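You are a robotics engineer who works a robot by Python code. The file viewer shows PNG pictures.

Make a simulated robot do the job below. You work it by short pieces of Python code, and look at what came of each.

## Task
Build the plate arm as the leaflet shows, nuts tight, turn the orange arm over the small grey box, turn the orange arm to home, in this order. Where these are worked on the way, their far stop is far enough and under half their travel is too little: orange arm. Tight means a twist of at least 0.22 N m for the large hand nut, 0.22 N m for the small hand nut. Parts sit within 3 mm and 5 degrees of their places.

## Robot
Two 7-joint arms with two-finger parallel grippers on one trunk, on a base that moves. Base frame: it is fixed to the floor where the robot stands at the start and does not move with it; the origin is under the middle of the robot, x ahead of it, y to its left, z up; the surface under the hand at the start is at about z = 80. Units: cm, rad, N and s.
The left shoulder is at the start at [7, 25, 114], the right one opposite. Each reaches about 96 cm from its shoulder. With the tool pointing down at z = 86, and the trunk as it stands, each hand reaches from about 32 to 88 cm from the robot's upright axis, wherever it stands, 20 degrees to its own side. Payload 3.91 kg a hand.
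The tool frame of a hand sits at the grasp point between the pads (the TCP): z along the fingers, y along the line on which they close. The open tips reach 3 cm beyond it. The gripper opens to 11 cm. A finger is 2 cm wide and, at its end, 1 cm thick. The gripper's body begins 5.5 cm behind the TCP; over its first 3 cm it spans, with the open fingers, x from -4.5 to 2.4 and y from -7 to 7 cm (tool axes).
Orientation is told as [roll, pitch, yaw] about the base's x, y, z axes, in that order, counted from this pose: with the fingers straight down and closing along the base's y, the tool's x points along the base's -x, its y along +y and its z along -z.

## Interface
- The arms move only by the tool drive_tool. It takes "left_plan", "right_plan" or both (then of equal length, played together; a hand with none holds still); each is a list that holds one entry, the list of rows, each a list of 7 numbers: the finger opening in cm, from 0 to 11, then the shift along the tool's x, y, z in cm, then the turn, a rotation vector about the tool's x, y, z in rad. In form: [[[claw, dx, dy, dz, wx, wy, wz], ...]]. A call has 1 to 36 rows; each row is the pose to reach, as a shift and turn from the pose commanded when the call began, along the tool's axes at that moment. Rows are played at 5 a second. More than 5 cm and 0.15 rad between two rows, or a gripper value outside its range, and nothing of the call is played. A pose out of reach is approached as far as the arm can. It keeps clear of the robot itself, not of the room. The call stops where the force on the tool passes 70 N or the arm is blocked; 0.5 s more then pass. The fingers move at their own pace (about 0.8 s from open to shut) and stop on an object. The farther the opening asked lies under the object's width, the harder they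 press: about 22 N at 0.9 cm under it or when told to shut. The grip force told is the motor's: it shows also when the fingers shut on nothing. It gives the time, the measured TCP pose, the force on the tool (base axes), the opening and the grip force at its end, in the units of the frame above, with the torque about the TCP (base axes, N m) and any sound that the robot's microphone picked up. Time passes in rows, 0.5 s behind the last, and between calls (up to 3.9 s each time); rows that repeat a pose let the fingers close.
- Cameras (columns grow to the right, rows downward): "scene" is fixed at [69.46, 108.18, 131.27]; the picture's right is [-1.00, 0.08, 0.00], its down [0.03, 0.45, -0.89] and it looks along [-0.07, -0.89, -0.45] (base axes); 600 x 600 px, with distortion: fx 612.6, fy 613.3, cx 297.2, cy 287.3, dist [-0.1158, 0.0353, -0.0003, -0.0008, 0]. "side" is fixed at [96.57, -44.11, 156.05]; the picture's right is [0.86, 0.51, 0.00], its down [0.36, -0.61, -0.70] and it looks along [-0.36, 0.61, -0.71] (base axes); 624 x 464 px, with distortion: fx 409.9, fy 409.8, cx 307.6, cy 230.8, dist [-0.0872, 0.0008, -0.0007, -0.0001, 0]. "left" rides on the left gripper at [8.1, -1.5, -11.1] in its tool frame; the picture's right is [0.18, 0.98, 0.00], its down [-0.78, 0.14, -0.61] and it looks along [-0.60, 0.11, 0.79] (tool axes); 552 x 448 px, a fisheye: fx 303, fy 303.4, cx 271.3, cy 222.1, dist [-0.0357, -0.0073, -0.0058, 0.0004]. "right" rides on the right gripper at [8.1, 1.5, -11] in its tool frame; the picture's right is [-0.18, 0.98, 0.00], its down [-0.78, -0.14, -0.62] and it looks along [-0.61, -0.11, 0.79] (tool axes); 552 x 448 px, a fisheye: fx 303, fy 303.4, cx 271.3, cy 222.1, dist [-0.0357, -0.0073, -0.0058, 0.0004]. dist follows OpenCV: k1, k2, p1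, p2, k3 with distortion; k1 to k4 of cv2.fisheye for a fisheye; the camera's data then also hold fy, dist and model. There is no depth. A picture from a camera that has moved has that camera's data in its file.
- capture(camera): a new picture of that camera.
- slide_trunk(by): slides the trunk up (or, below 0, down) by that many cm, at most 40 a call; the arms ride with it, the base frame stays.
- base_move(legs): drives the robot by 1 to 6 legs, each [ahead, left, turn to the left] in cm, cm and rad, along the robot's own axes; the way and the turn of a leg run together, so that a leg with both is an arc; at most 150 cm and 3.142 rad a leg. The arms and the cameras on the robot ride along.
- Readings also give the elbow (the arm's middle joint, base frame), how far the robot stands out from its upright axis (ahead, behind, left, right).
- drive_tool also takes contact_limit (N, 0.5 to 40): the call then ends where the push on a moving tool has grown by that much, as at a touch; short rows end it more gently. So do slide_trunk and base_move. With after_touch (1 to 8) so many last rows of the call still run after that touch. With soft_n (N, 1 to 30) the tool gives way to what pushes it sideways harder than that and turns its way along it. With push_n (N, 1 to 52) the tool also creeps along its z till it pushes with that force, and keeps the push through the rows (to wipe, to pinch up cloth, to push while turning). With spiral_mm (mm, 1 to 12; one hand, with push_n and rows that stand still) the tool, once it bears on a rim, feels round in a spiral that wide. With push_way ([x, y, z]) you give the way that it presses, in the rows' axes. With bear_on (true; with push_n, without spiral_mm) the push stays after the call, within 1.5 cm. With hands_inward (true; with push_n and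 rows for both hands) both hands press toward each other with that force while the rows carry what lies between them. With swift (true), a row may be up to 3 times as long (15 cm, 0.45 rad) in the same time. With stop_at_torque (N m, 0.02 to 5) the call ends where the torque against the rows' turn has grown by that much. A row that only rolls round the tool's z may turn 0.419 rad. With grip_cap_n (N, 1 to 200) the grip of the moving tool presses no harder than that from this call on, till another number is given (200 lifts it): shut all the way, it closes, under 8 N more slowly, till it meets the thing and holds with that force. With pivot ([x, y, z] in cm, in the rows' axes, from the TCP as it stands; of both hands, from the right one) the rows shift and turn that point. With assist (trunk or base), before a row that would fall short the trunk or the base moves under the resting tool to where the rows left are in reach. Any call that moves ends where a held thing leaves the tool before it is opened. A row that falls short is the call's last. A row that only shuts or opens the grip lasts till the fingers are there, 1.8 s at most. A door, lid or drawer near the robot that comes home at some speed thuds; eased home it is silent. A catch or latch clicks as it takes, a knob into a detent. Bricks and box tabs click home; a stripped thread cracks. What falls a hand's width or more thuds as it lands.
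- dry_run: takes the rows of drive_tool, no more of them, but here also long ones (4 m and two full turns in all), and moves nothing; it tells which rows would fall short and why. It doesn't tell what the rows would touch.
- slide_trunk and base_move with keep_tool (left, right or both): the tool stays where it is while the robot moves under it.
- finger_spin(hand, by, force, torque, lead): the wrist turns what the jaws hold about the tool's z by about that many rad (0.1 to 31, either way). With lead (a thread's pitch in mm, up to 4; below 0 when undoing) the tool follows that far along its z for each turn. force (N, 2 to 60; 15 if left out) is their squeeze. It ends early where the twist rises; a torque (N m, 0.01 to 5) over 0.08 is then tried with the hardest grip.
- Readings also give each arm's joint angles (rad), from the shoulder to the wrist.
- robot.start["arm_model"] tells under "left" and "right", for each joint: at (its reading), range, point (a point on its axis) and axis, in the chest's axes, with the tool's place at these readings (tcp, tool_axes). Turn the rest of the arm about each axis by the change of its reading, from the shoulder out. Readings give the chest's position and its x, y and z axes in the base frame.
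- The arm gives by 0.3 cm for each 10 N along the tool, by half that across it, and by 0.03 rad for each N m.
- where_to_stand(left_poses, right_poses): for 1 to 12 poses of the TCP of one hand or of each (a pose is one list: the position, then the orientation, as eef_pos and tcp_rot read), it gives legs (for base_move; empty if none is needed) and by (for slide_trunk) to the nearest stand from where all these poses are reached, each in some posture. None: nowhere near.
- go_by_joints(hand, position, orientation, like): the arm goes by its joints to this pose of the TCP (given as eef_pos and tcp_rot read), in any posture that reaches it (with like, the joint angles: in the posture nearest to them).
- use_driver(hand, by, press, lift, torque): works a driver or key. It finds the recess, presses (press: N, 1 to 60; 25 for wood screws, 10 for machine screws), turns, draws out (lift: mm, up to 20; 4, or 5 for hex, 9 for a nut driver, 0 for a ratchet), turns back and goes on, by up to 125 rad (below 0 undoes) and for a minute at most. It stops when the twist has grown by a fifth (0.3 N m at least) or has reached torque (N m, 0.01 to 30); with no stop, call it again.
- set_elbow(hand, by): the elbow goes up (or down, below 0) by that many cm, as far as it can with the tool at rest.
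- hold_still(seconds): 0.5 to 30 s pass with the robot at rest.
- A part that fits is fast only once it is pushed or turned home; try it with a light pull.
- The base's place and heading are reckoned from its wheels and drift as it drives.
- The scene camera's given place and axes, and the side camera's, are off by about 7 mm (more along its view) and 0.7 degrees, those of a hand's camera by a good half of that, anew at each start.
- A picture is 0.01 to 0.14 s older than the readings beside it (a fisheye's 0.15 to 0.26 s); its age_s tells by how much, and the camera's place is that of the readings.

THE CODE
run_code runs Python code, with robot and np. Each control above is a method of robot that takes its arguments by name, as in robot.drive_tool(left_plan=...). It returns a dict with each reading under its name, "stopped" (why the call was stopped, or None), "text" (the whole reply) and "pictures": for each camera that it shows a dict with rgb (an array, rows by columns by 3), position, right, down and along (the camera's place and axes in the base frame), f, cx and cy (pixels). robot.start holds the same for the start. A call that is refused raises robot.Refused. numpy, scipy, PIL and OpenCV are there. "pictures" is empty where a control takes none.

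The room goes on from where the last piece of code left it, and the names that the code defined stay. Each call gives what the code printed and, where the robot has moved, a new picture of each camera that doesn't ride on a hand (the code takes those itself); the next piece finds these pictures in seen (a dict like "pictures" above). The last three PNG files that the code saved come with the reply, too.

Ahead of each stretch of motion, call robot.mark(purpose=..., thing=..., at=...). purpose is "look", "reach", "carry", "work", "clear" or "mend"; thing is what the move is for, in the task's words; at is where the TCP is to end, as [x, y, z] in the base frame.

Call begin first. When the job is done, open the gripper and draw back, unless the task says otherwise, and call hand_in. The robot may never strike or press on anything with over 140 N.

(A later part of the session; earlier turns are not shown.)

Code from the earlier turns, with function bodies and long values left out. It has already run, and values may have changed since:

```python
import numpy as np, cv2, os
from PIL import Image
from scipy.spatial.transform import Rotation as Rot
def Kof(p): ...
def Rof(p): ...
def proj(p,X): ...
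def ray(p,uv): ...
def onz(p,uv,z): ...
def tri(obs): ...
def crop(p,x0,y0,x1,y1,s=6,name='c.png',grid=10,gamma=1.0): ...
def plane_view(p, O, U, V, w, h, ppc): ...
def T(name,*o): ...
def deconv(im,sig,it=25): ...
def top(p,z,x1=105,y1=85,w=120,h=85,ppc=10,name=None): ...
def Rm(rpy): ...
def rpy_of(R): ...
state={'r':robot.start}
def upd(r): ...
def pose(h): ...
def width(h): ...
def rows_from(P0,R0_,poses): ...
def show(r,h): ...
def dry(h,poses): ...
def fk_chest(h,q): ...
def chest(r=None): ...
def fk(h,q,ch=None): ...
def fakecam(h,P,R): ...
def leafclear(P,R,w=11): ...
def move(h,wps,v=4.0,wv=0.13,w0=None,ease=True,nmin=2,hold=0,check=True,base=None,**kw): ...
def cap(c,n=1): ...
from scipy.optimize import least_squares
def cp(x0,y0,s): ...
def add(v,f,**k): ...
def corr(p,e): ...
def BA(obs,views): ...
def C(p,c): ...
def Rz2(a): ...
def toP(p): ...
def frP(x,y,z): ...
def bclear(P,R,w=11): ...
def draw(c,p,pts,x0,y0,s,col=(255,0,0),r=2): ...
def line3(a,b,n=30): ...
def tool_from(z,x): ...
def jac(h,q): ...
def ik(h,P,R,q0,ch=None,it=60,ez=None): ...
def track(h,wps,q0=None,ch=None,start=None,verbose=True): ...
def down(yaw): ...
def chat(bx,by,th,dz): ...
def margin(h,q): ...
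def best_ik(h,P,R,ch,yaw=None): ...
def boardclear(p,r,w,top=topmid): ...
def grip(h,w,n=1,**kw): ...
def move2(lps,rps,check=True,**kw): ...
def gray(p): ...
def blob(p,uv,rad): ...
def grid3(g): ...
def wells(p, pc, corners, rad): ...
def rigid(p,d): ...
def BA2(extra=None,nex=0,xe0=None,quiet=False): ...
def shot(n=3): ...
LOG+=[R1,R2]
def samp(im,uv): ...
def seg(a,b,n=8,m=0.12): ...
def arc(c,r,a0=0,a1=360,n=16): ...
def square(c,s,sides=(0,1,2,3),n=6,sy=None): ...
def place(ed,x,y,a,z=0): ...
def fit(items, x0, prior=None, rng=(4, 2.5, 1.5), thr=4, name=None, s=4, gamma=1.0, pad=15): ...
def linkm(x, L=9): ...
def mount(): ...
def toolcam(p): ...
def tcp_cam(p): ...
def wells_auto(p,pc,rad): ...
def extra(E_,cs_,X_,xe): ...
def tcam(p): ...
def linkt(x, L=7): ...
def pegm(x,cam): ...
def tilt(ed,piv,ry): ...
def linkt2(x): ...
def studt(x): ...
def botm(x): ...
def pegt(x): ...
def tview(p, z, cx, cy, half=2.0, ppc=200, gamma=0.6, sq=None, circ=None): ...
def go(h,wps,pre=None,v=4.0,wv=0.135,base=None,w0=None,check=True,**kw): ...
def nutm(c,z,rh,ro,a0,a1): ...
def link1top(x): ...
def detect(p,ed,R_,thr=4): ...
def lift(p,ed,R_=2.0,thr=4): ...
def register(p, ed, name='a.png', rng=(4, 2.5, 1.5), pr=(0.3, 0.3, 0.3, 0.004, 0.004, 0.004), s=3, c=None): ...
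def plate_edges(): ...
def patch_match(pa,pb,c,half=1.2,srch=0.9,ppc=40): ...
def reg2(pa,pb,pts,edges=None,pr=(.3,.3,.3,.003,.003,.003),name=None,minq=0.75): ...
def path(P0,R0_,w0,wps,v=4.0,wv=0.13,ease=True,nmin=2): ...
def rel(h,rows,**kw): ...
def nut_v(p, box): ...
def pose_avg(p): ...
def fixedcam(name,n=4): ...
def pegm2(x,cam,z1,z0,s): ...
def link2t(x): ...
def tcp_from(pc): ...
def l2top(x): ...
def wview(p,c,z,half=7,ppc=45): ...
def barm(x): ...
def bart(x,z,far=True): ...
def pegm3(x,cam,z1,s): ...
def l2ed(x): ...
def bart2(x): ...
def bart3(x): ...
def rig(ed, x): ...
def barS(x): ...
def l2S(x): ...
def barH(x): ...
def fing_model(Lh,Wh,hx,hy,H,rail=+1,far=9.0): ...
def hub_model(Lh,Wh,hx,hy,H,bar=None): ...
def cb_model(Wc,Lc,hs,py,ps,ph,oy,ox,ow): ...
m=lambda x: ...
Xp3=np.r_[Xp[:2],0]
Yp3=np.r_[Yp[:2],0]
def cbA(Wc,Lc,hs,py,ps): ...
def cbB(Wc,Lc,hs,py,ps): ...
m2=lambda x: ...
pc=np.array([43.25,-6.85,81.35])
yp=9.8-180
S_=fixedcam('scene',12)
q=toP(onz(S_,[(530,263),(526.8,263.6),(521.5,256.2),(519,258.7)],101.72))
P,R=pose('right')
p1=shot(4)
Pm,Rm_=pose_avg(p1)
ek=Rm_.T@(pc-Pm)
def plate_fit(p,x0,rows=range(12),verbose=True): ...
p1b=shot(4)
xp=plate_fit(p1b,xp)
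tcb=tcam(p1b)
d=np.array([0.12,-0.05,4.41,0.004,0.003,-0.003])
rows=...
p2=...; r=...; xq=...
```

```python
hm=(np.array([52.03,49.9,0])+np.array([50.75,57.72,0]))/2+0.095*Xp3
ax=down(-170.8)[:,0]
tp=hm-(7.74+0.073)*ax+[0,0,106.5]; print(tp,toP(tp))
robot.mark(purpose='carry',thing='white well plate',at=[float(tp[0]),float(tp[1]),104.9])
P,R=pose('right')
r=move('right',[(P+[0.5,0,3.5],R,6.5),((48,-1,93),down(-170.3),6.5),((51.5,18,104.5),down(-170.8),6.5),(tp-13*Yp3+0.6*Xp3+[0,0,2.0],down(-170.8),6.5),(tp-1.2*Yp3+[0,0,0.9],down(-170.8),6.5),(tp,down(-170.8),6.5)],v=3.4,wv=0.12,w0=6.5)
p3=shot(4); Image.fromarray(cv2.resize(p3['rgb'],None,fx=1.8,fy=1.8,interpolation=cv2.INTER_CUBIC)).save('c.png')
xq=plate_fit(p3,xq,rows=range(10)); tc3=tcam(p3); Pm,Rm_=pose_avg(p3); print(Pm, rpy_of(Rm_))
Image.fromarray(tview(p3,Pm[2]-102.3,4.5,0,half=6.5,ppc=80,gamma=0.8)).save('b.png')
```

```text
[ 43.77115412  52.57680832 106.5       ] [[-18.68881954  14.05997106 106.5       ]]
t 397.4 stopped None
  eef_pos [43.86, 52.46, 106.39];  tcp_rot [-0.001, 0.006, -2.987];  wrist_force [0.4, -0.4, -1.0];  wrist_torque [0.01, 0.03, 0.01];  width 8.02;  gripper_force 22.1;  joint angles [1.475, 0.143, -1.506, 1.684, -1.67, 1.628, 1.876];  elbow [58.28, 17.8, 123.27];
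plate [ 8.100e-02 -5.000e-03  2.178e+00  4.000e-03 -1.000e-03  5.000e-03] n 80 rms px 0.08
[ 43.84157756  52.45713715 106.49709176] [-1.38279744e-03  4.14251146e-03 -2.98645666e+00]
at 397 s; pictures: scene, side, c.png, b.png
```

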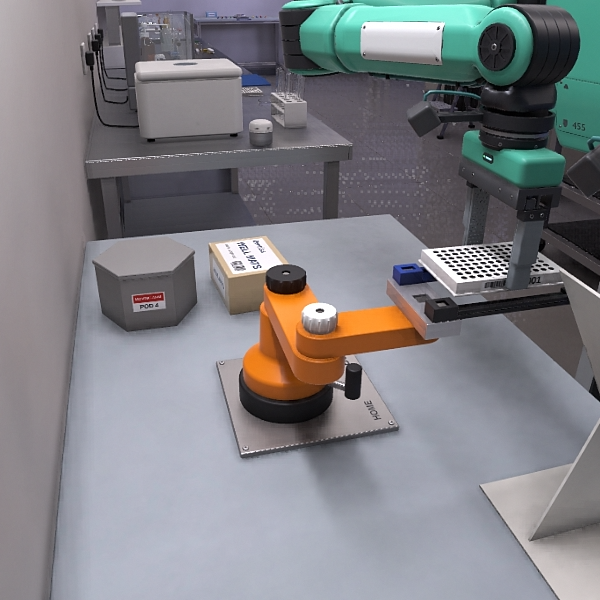

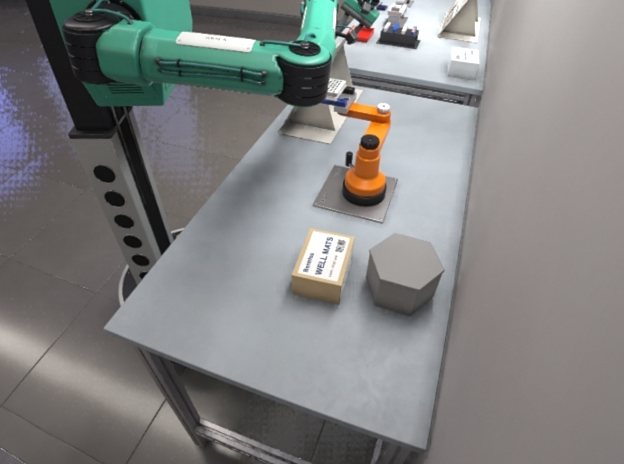

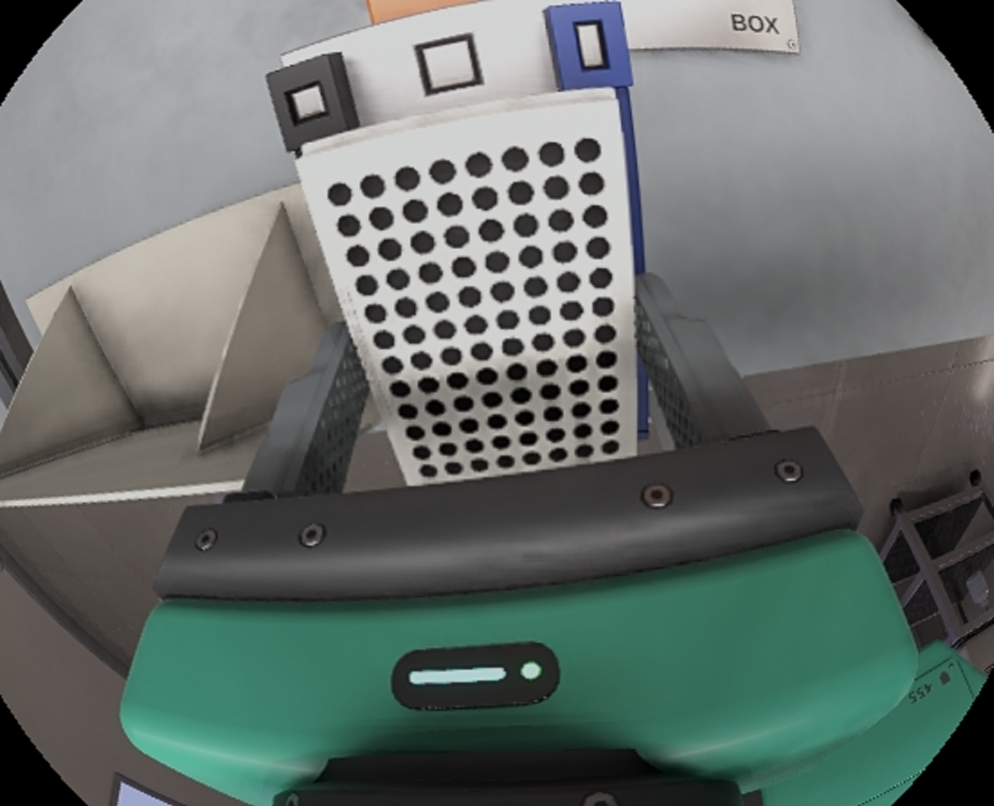

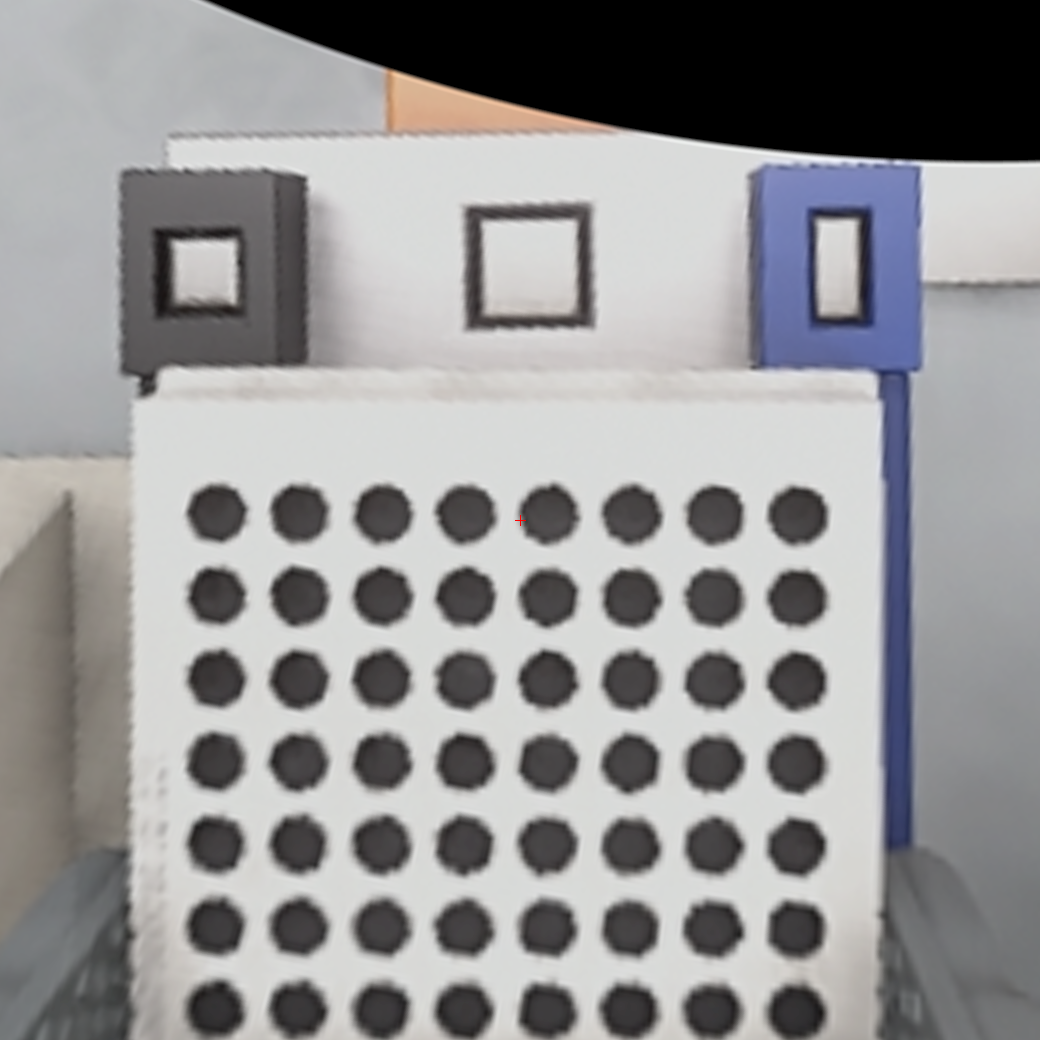

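```python
def pocket(x):
    # x: hx(hole-mid x), y, z(hub top), yaw, py, Lh, Wh, tipx
    py,Lh,Wh,tx=x[4:8]
    ed=square((0,-py,0),1.1,(0,1,2,3),4)+square((0,py,0),1.5,(0,1,2,3),4,0.82)
    ed+=square((0,-py,0),Lh,(0,1,3),5,Wh)+square((0,py,0),Lh,(1,3),5,Wh)
    ed+=[seg((-Lh/2,py+0.6,0),(-Lh/2,py+0.95,0),3)]
    ed+=[seg((-1.8,py+Wh/2,0.58),(-7.0,py+Wh/2,0.58),14),seg((-tx+0.2,py+Wh/2,0.58),(-tx+2.2,py+Wh/2,0.58),6),seg((-tx,py+0.4,0.58),(-tx,py+Wh/2,0.58),3,0.2)]
    return place(ed,x[0],x[1],x[3],x[2])
xo=fit([(tc3,pocket)],[7.64,0.03,4.05,-0.005,3.95,2.53,1.94,14.68],[1,1,.1,.1,.02,.05,.05,.3],rng=(2,1.5),name='a.png',s=4,gamma=0.8)
crop(p3,335,205,380,255,18,'b.png',10,0.7)
S_=fixedcam('scene',10); crop(S_,385,235,585,340,5,'c.png',10,0.8)
M=Rot.from_euler('z',xo[3]).as_matrix()
print('hub face',xo[0]-xo[5]/2,'tip',xo[0]-xo[7],'centre',np.r_[xo[:2],0]+M@[-(xo[5]/2+xo[7]-0.45)/2,0,0])
```

```text
fit [ 7.6350e+00  2.0000e-03  4.0940e+00 -6.0000e-03  4.0020e+00  2.5460e+00
  1.9380e+00  1.4803e+01] med px 0.12 n ['78/83']
hub face 6.3618701126612365 tip -7.168583283595438 centre [-0.17820249  0.05069592  0.        ]
at 397 s; pictures: a.png, b.png, c.png
```

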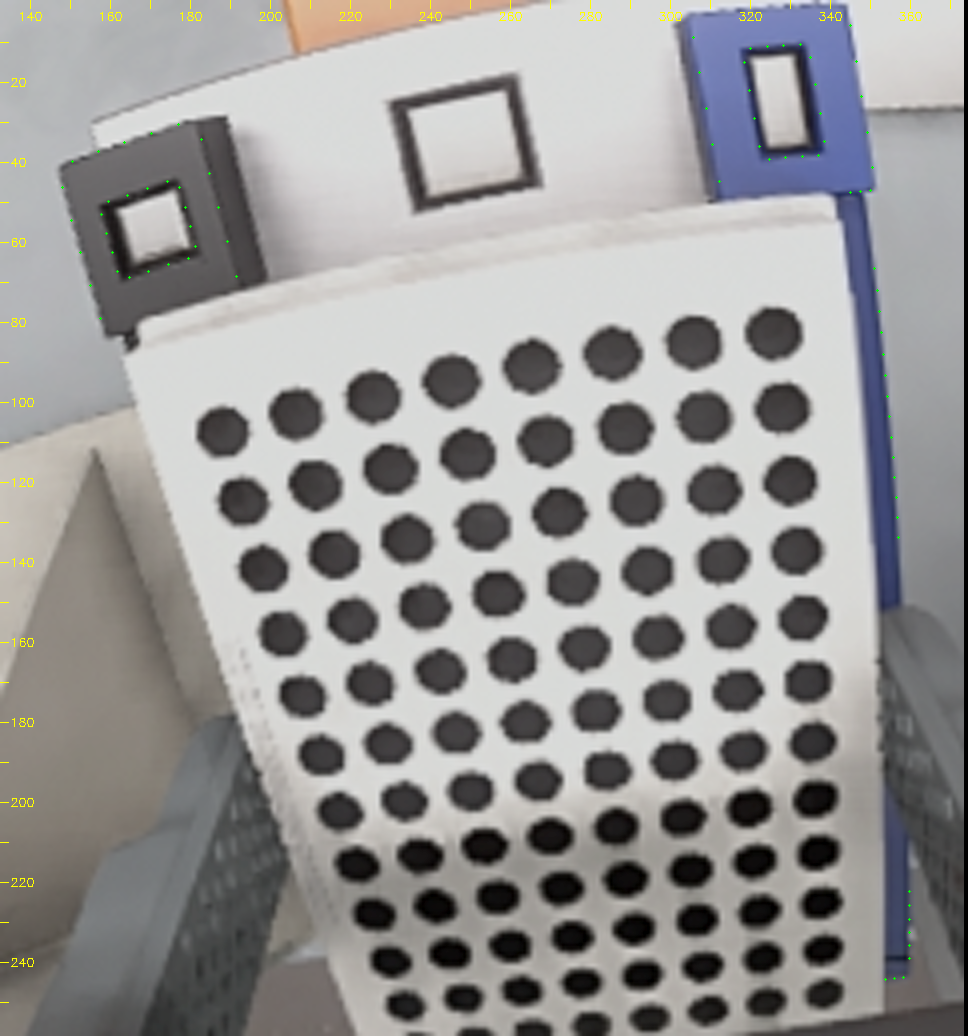

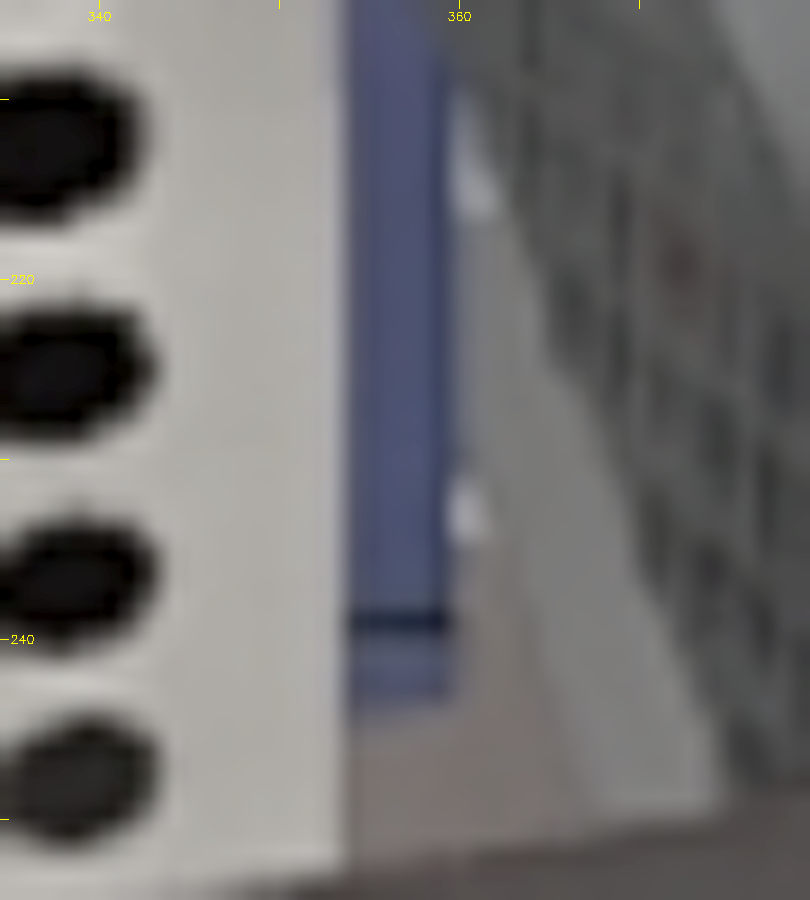

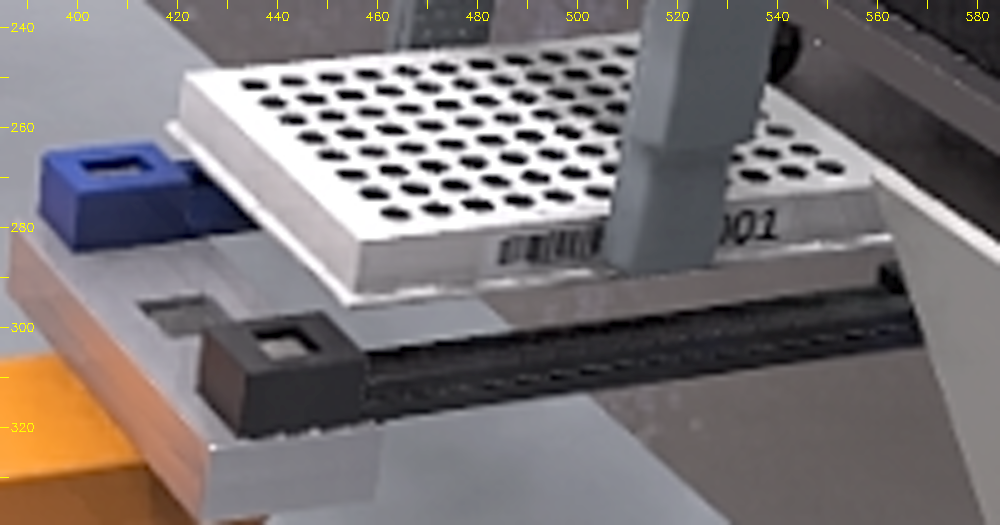

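```python
rows=[[6.5,-0.22,0.055,dz,0,0,-0.010] for dz in (0.08,0.18,0.35,0.6,0.85,1.1,1.3,1.45,1.58,1.7,1.8)]
r=rel('right',rows,contact_limit=4); print(r.get('heard'))
p4=shot(4); tc4=tcam(p4); xq=plate_fit(p4,xq,rows=range(10))
Image.fromarray(cv2.resize(p4['rgb'],None,fx=1.8,fy=1.8,interpolation=cv2.INTER_CUBIC)).save('b.png')
S_=fixedcam('scene',8); crop(S_,385,235,585,340,5,'c.png',10,0.8);
```

```text
t 399.3 stopped stopped in row 7 (right hand): the force on the tool changed by as much as was asked; the commanded pose now lies on the row's line, as far along as the tool got
  eef_pos [43.7, 52.24, 105.83];  tcp_rot [-0.002, 0.007, -2.979];  wrist_force [0.2, -0.3, -0.2];  wrist_torque [-0.01, -0.01, 0.0];  width 8.02;  gripper_force 21.8;  joint angles [1.468, 0.141, -1.515, 1.688, -1.681, 1.621, 1.873];  elbow [57.98, 17.83, 123.34];
None
plate [ 7.300e-02 -4.000e-03  2.169e+00  5.000e-03  1.000e-03  2.000e-02] n 80 rms px 0.07
at 399 s; pictures: scene, side, b.png, c.png
```

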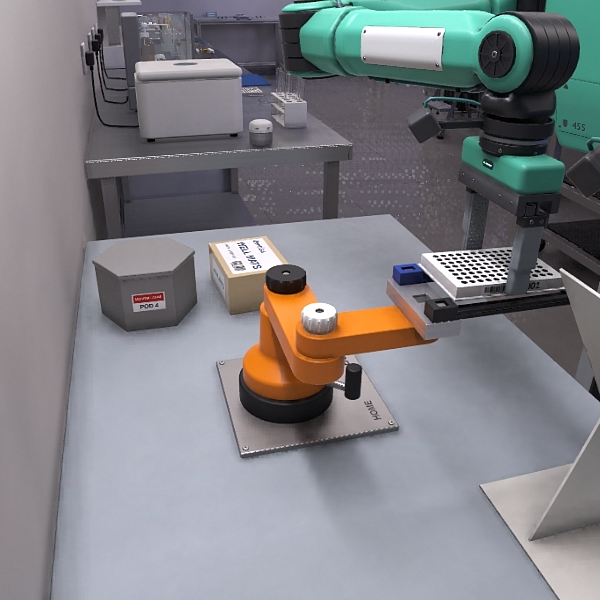

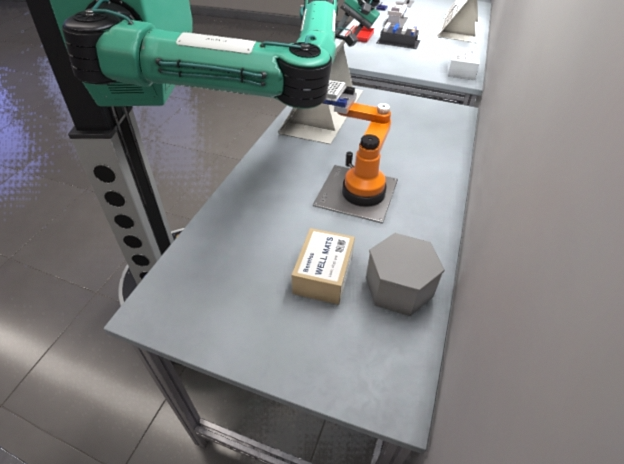

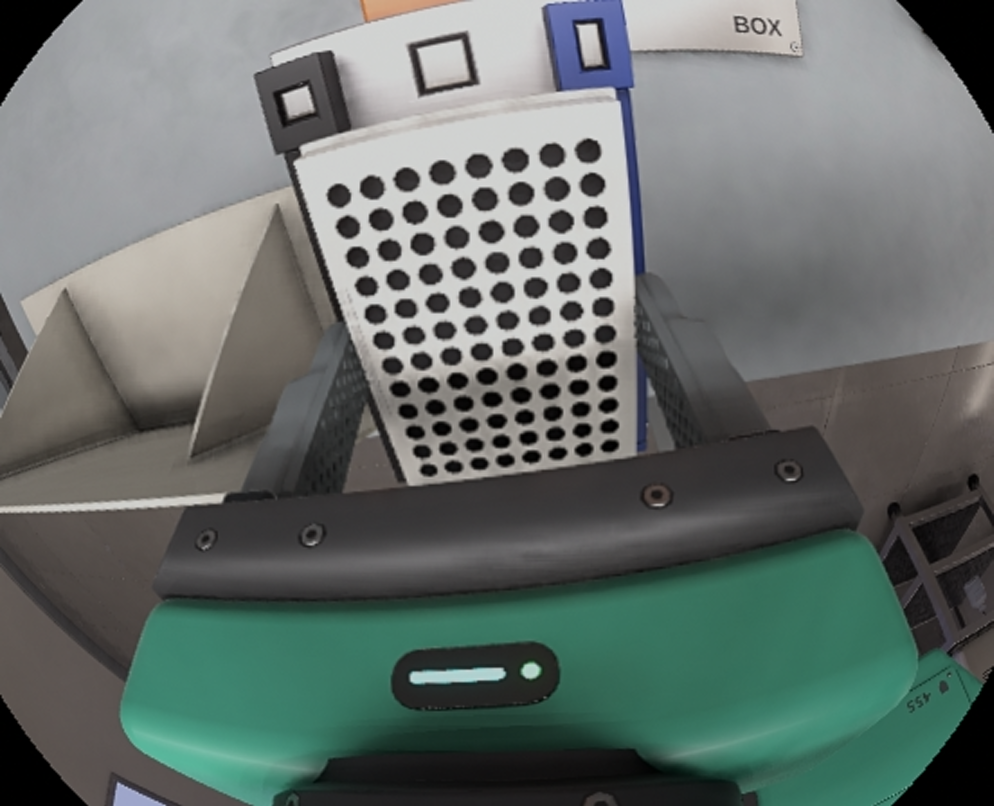

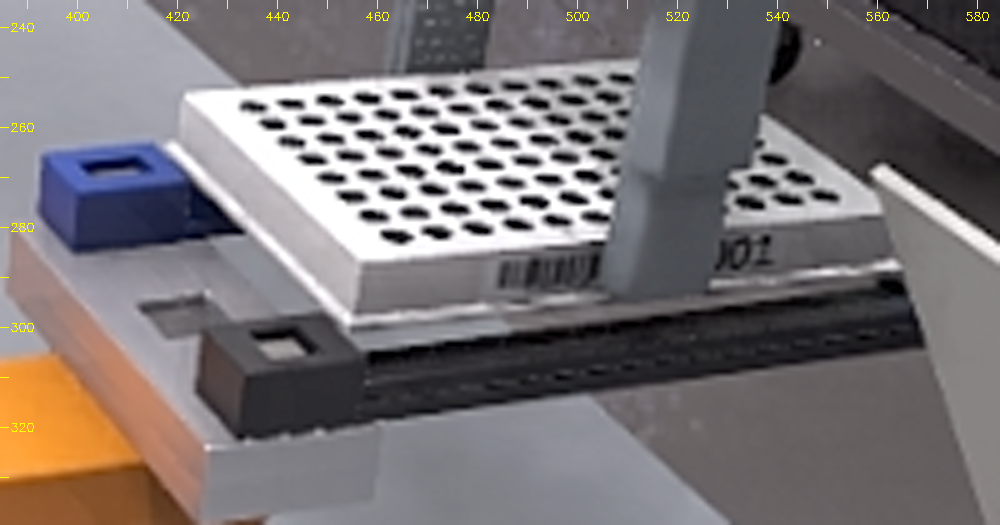

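```python
xo2=fit([(tc4,pocket)],[7.78,-0.08,3.55,-0.0,4.0,2.546,1.938,14.8],[1,1,.15,.1,.005,.02,.02,.1],rng=(2.5,1.5),name='a.png',s=4,gamma=0.8)
M=Rot.from_euler('z',xo2[3]).as_matrix()
print('hub face',xo2[0]-xo2[5]/2,'tip',xo2[0]-xo2[7],'centre',np.r_[xo2[:2],0]+M@[-(xo2[5]/2+xo2[7]-0.5)/2,0,0])
print('plate near bottom edge',rig([(np.array([[6.39,-4.27,1.44],[6.39,4.27,1.44],[-6.39,4.27,1.44]]),np.zeros((3,3)))],xq)[0][0].round(3))
Image.fromarray(np.concatenate([tview(p4,xo2[2],6.5,-4,half=1.5,ppc=170,gamma=0.6),tview(p4,xo2[2],6.5,4,half=1.5,ppc=170,gamma=0.6)],1)).save('b.png')
```

```text
fit [ 7.700e+00 -1.070e-01  3.499e+00  1.000e-03  4.000e+00  2.555e+00
  1.940e+00  1.488e+01] med px 0.13 n ['80/83']
hub face 6.42240627251072 tip -7.179739490694503 centre [-0.12865898 -0.11747169  0.        ]
plate near bottom edge [[ 6.511 -4.245  3.473]
 [ 6.47   4.295  3.484]
 [-6.307  4.233  3.744]]
at 399 s; pictures: a.png, b.png
```

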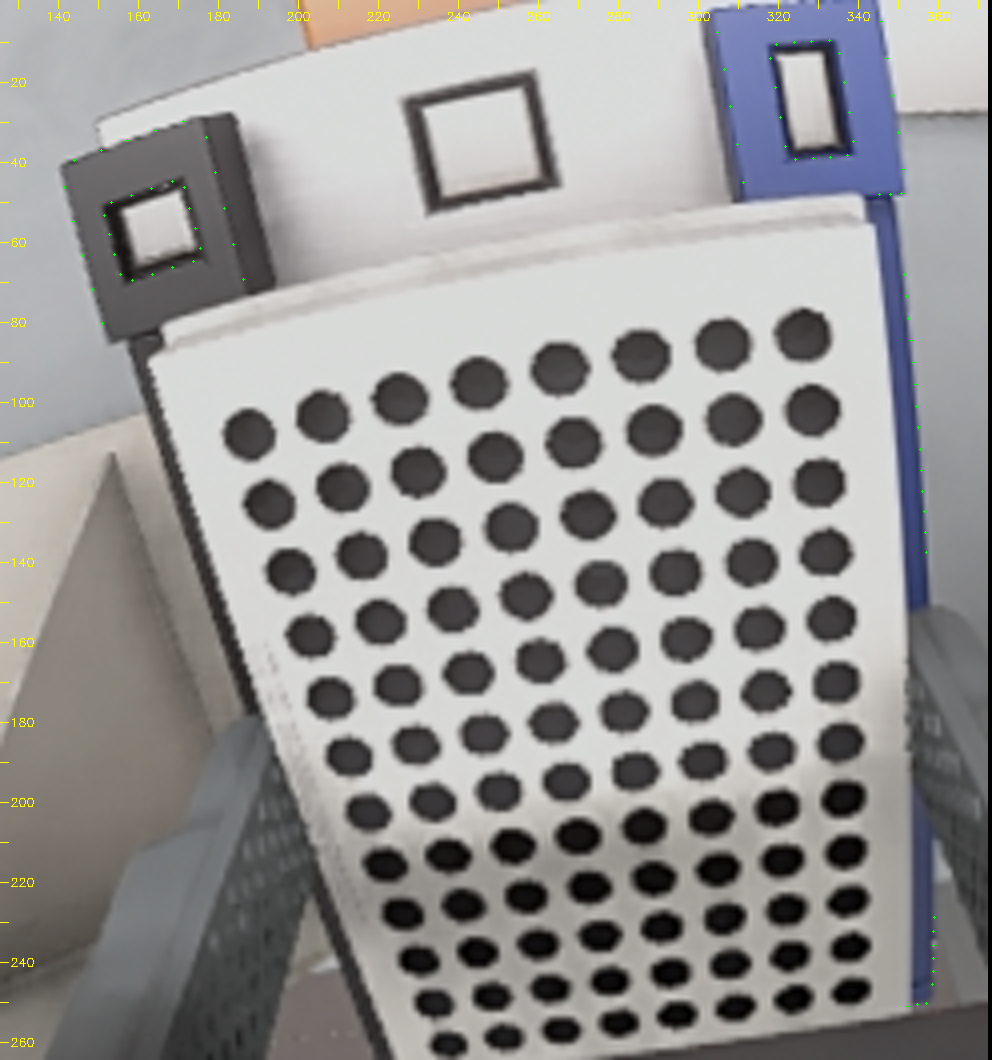

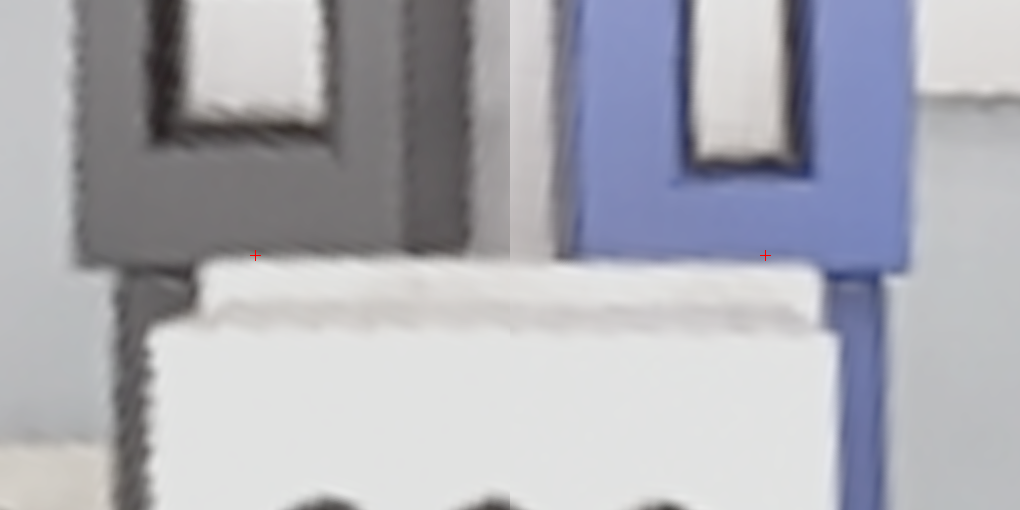

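```python
rows=[[6.5,-0.2,-0.11,-0.05,0,0,0],[6.5,-0.21,-0.11,-0.03,0,0,0]]+[[6.5,-0.21+0.047*s,-0.11,dz,0,-0.013*s,-0.002] for dz,s in zip((0.12,0.3,0.5,0.7,0.85,1.0,1.12,1.24,1.34),(0.3,0.7,1,1,1,1,1,1,1))]
r=rel('right',rows,contact_limit=4); print(r.get('heard'))
p5=shot(4); tc5=tcam(p5); xq=plate_fit(p5,xq,rows=range(10))
Image.fromarray(cv2.resize(p5['rgb'],None,fx=1.8,fy=1.8,interpolation=cv2.INTER_CUBIC)).save('b.png')
S_=fixedcam('scene',8); crop(S_,385,235,585,340,5,'c.png',10,0.8);
```

```text
t 401.9 stopped stopped in row 11 (right hand): the force on the tool changed by as much as was asked; the commanded pose now lies on the row's line, as far along as the tool got
  eef_pos [43.59, 52.41, 104.86];  tcp_rot [-0.001, -0.012, -2.972];  wrist_force [0.8, -0.2, -0.1];  wrist_torque [-0.01, 0.01, -0.01];  width 8.02;  gripper_force 22.3;  joint angles [1.45, 0.141, -1.52, 1.677, -1.677, 1.613, 1.857];  elbow [57.84, 17.48, 122.68];
None
plate [ 7.300e-02 -4.000e-03  2.168e+00  5.000e-03  1.000e-03  2.100e-02] n 80 rms px 0.08
at 402 s; pictures: scene, side, b.png, c.png
```

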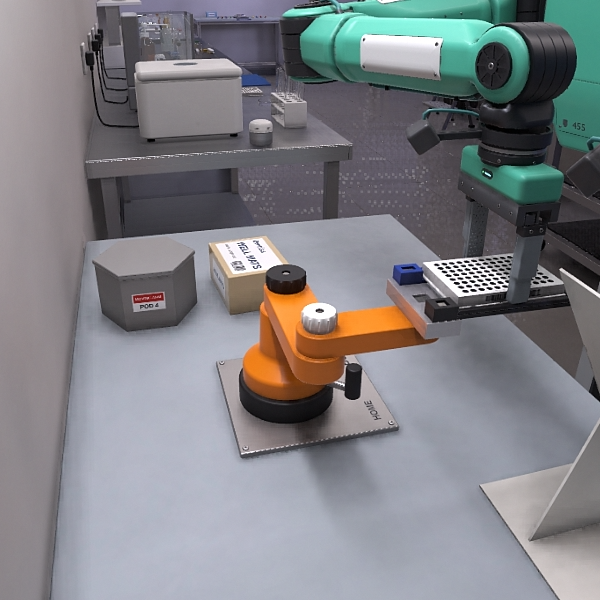

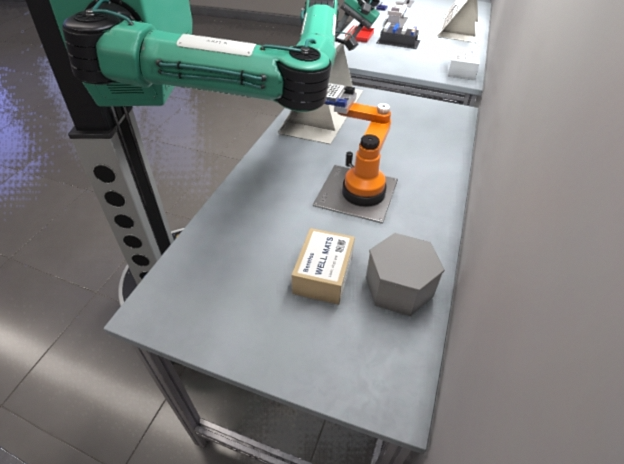

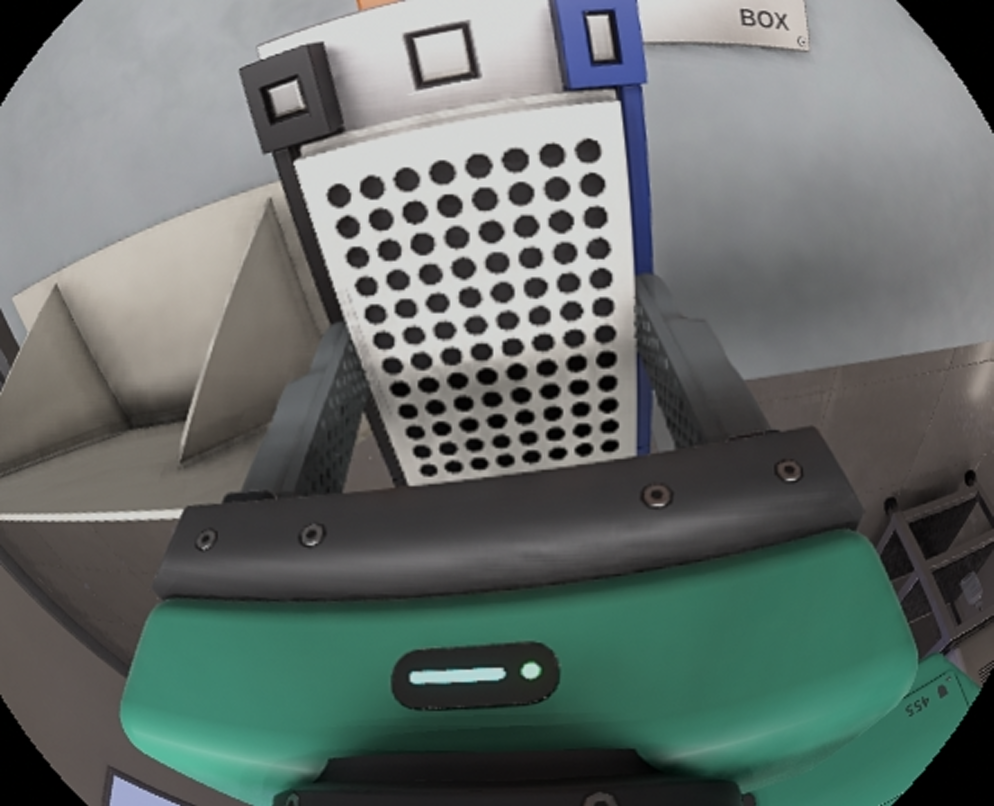

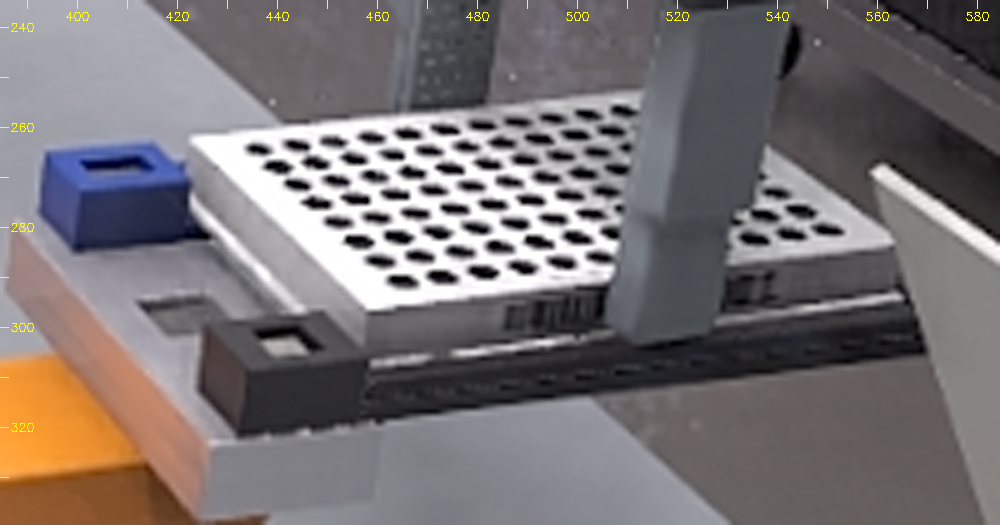

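```python
def pocket2(x):
    py,Lh,Wh=4.0,2.55,1.94; zr=x[6]
    ed=square((0,-py,0),1.1,(0,1,2,3),4)+square((0,py,0),1.5,(0,1,2,3),4,0.82)
    ed+=square((0,-py,0),Lh,(0,1,3),5,Wh)+square((0,py,0),Lh,(1,2,3),5,Wh)
    ed+=[seg((-1.8,py+Wh/2,zr),(-6.5,py+Wh/2,zr),12),seg((-11.5,py+Wh/2,zr),(-13.3,py+Wh/2,zr),6),seg((-1.8,-py-Wh/2,zr),(-6.5,-py-Wh/2,zr),12),seg((-10.5,-py-Wh/2,zr),(-13.3,-py-Wh/2,zr),6)]
    return rig(ed,x[:6])
xo3=fit([(tc5,pocket2)],[7.85,0.0,2.45,0.005,0,0.012,0.62],[1,1,.3,.1,.01,.01,.3],rng=(3,2,1.5),name='a.png',s=4,gamma=0.8)
Mo=(Rot.from_euler('z',xo3[3])*Rot.from_rotvec([xo3[4],xo3[5],0])).as_matrix()
cor=rig([(np.array([[6.39,-4.27,1.44],[6.39,4.27,1.44],[-6.39,4.27,1.44],[-6.39,-4.27,1.44]]),np.zeros((4,3)))],xq)[0][0]
print(((cor-xo3[:3])@Mo).round(2))
# floor height from the earlier picture with the black finger seated
pq=[p for p in LOG if abs(p['tcp'][0][0]-50.75)<0.01 and abs(p['tcp'][0][2]-104.25)<0.01][-1]
crop(pq,385,165,440,250,12,'b.png',10,0.55)
tq=tcam(pq)
v=plane_view(tq,(1.5,7.95+0.02-0.97,1.7),(-1,0,0),(0,0,1),8,2.2,130); Image.fromarray((255*(v/255.)**0.55).astype(np.uint8)).save('c.png')
```

```text
fit [ 7.910e+00 -7.000e-03  2.445e+00  7.000e-03  1.000e-03  2.600e-02
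  6.000e-01] med px 0.17 n ['96/98']
[[ -1.46  -4.23   0.99]
 [ -1.43   4.31   1.  ]
 [-14.21   4.35   0.92]
 [-14.24  -4.19   0.92]]
at 402 s; pictures: a.png, b.png, c.png
```

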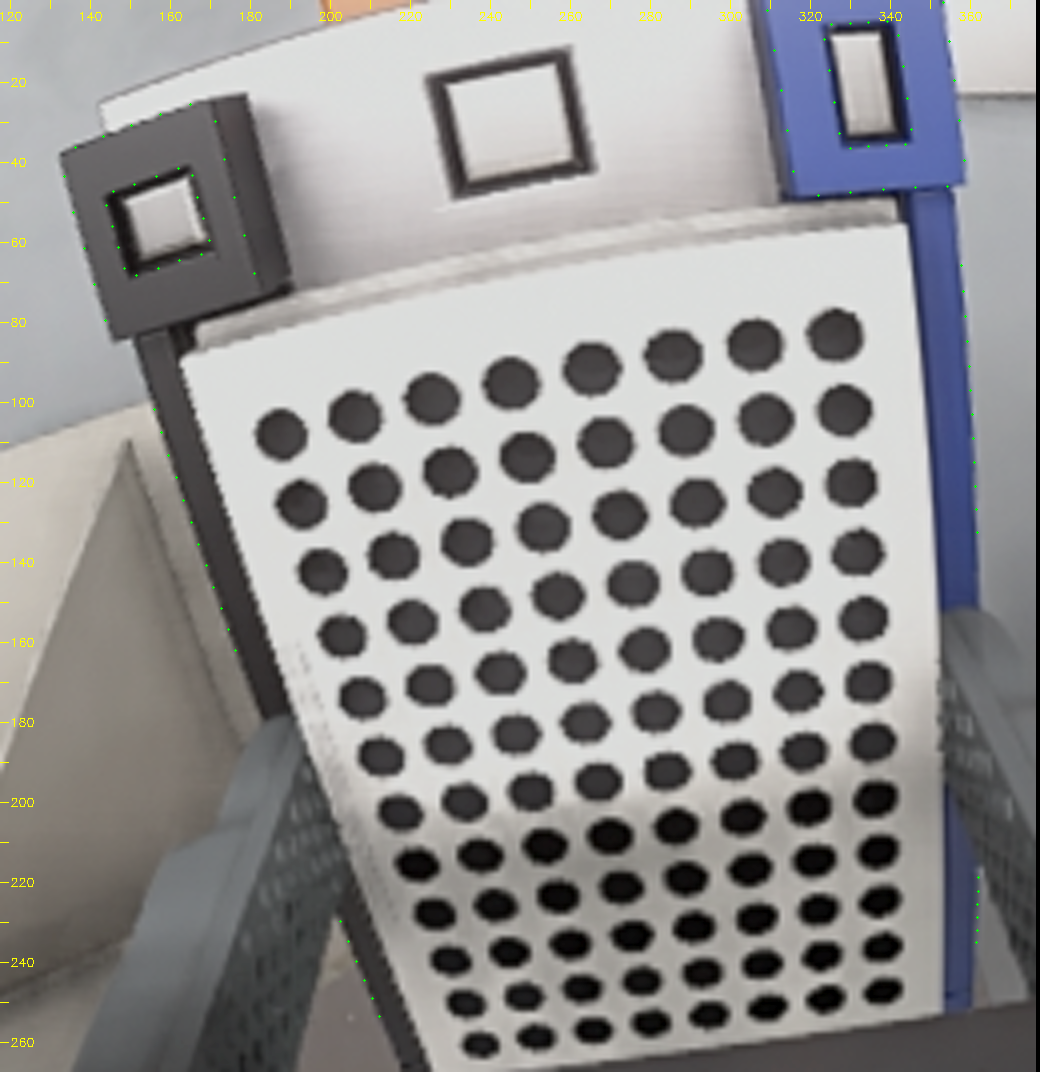

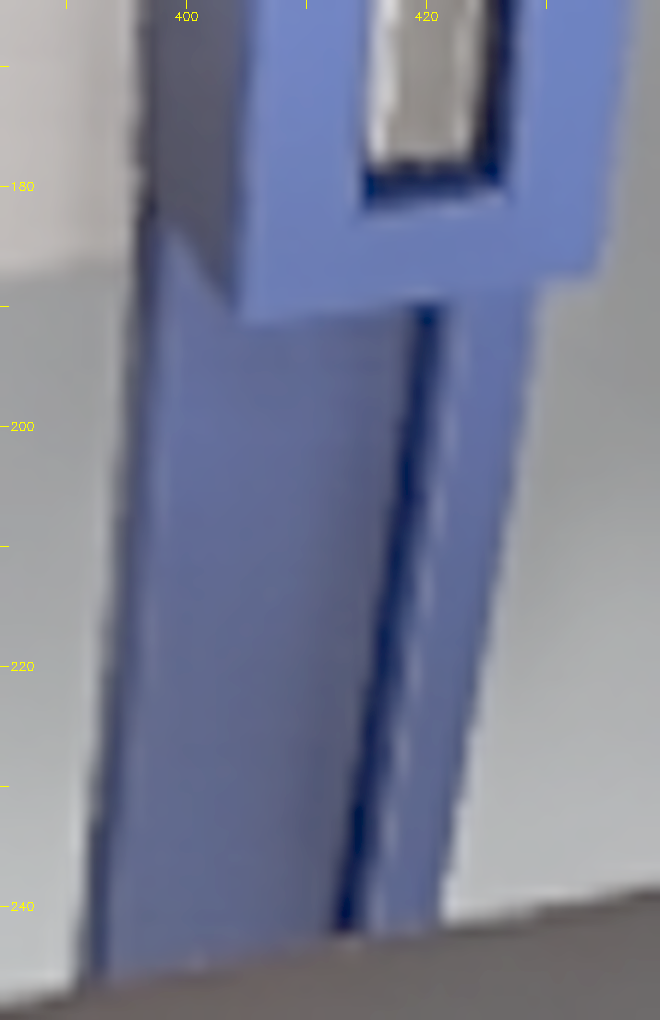

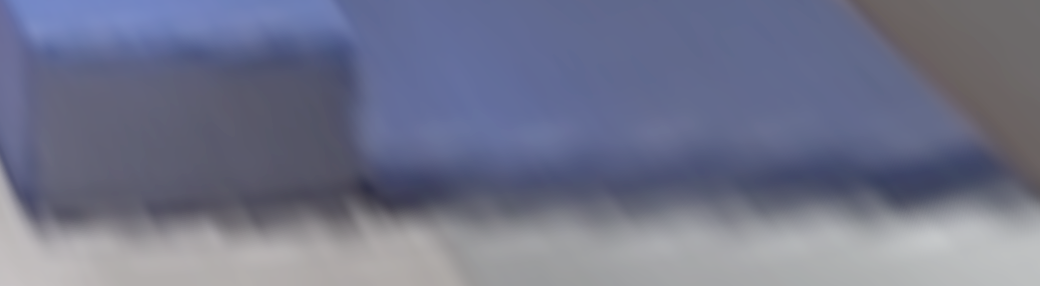

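```python
robot.mark(purpose='work',thing='white well plate',at=[43.6,52.4,104.8])
r=rel('right',[[6.5,0,0,0,0,0,0]]*5,push_n=9); print(r.get('heard'))
p5=shot(4); tc5=tcam(p5); xq=plate_fit(p5,xq,rows=range(10))
xo3=fit([(tc5,pocket2)],xo3,[1,1,.3,.1,.01,.01,.3],rng=(3,2,1.5))
Mo=(Rot.from_euler('z',xo3[3])*Rot.from_rotvec([xo3[4],xo3[5],0])).as_matrix()
cor=rig([(np.array([[6.39,-4.27,1.44],[6.39,4.27,1.44],[-6.39,4.27,1.44],[-6.39,-4.27,1.44]]),np.zeros((4,3)))],xq)[0][0]
print(((cor-xo3[:3])@Mo).round(2))
S_=fixedcam('scene',8); crop(S_,385,235,585,340,5,'c.png',10,0.8);
```

```text
t 403.1 stopped None
  eef_pos [43.55, 52.48, 104.7];  tcp_rot [-0.001, -0.002, -2.973];  wrist_force [-1.1, -0.8, 8.9];  wrist_torque [-0.06, -0.28, -0.06];  width 8.02;  gripper_force 22.1;  joint angles [1.45, 0.14, -1.525, 1.679, -1.688, 1.609, 1.862];  elbow [57.81, 18.22, 122.71];
None
plate [ 7.200e-02 -4.000e-03  2.168e+00  5.000e-03  1.000e-03  2.200e-02] n 80 rms px 0.08
fit [ 7.918e+00 -7.000e-03  2.401e+00  8.000e-03  2.000e-03  3.600e-02
  5.870e-01] med px 0.14 n ['97/98']
[[ -1.48  -4.22   1.02]
 [ -1.45   4.32   1.01]
 [-14.23   4.36   0.83]
 [-14.26  -4.18   0.84]]
at 403 s; pictures: scene, side, c.png
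```

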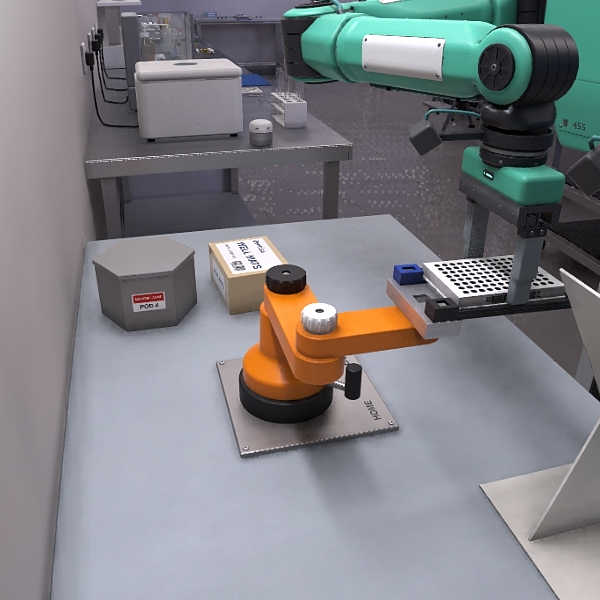

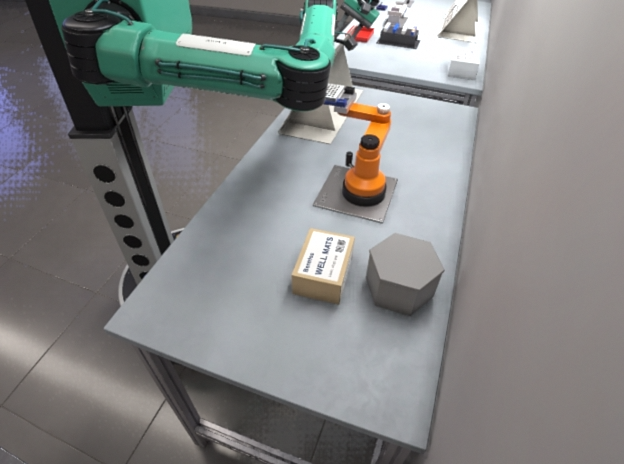

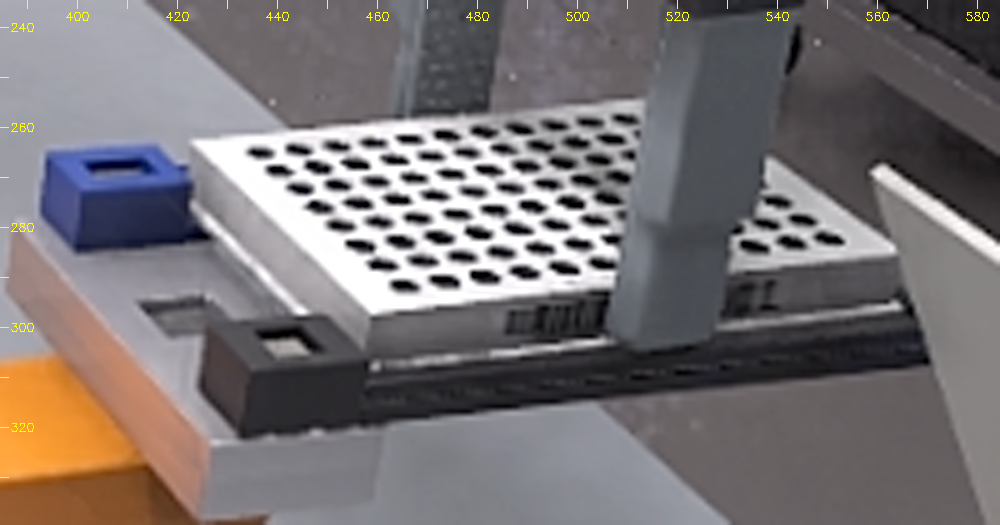

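```python
P,R=pose('right')
ax=down(-170.6)[:,0]
pg=hm+5.1*ax+[0,0,100.35]; print(pg,toP(pg))
robot.mark(purpose='reach',thing='orange arm',at=[float(v) for v in pg])
Rg=down(-170.6)
ps=[(P+[0,0,0.12],R,9.5),(P+[0,0,0.2],R,9.5),(P+[0,0,0.25],R,9.5)]
ps+=path(P+[0,0,0.25],R,9.5,[(P+[0,0,2.8],R,9.5),(P+6*ax+[0,0,3.6],Rg,8),(pg-0.6*ax+[0,0,6.8],Rg,6.8),(pg+[0,0,3.0],Rg,6.6),(pg,Rg,6.6)],v=2.6)
rows=rows_from(P,R,ps); print(len(rows)); t=robot.dry_run(right_plan=[rows])['text']; print(t)
if 'every row is in reach' in t:
    r=rel('right',rows)
    p1=shot(4); Image.fromarray(cv2.resize(p1['rgb'],None,fx=1.8,fy=1.8,interpolation=cv2.INTER_CUBIC)).save('c.png')
    S_=fixedcam('scene',8); crop(S_,385,235,585,340,5,'b.png',10,0.8)
    Pm,Rm_=pose_avg(p1)
    Image.fromarray(tview(p1,Pm[2]-99.1,2.5,5,half=12,ppc=42,gamma=1.0)).save('a.png')
```

```text
[ 56.51516778  54.65892245 100.35      ] [[ -5.77614147  13.97149187 100.35      ]]
15
every row is in reach
t 406.7 stopped None
  eef_pos [56.58, 54.53, 99.93];  tcp_rot [0.001, -0.012, -2.978];  wrist_force [0.7, 0.2, -0.7];  wrist_torque [0.01, 0.02, 0.03];  width 6.63;  gripper_force 0.0;  joint angles [1.41, 0.157, -1.545, 1.33, -1.719, 1.532, 1.506];  elbow [58.0, 17.49, 121.13];
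at 407 s; pictures: scene, side, c.png, b.png, a.png
```

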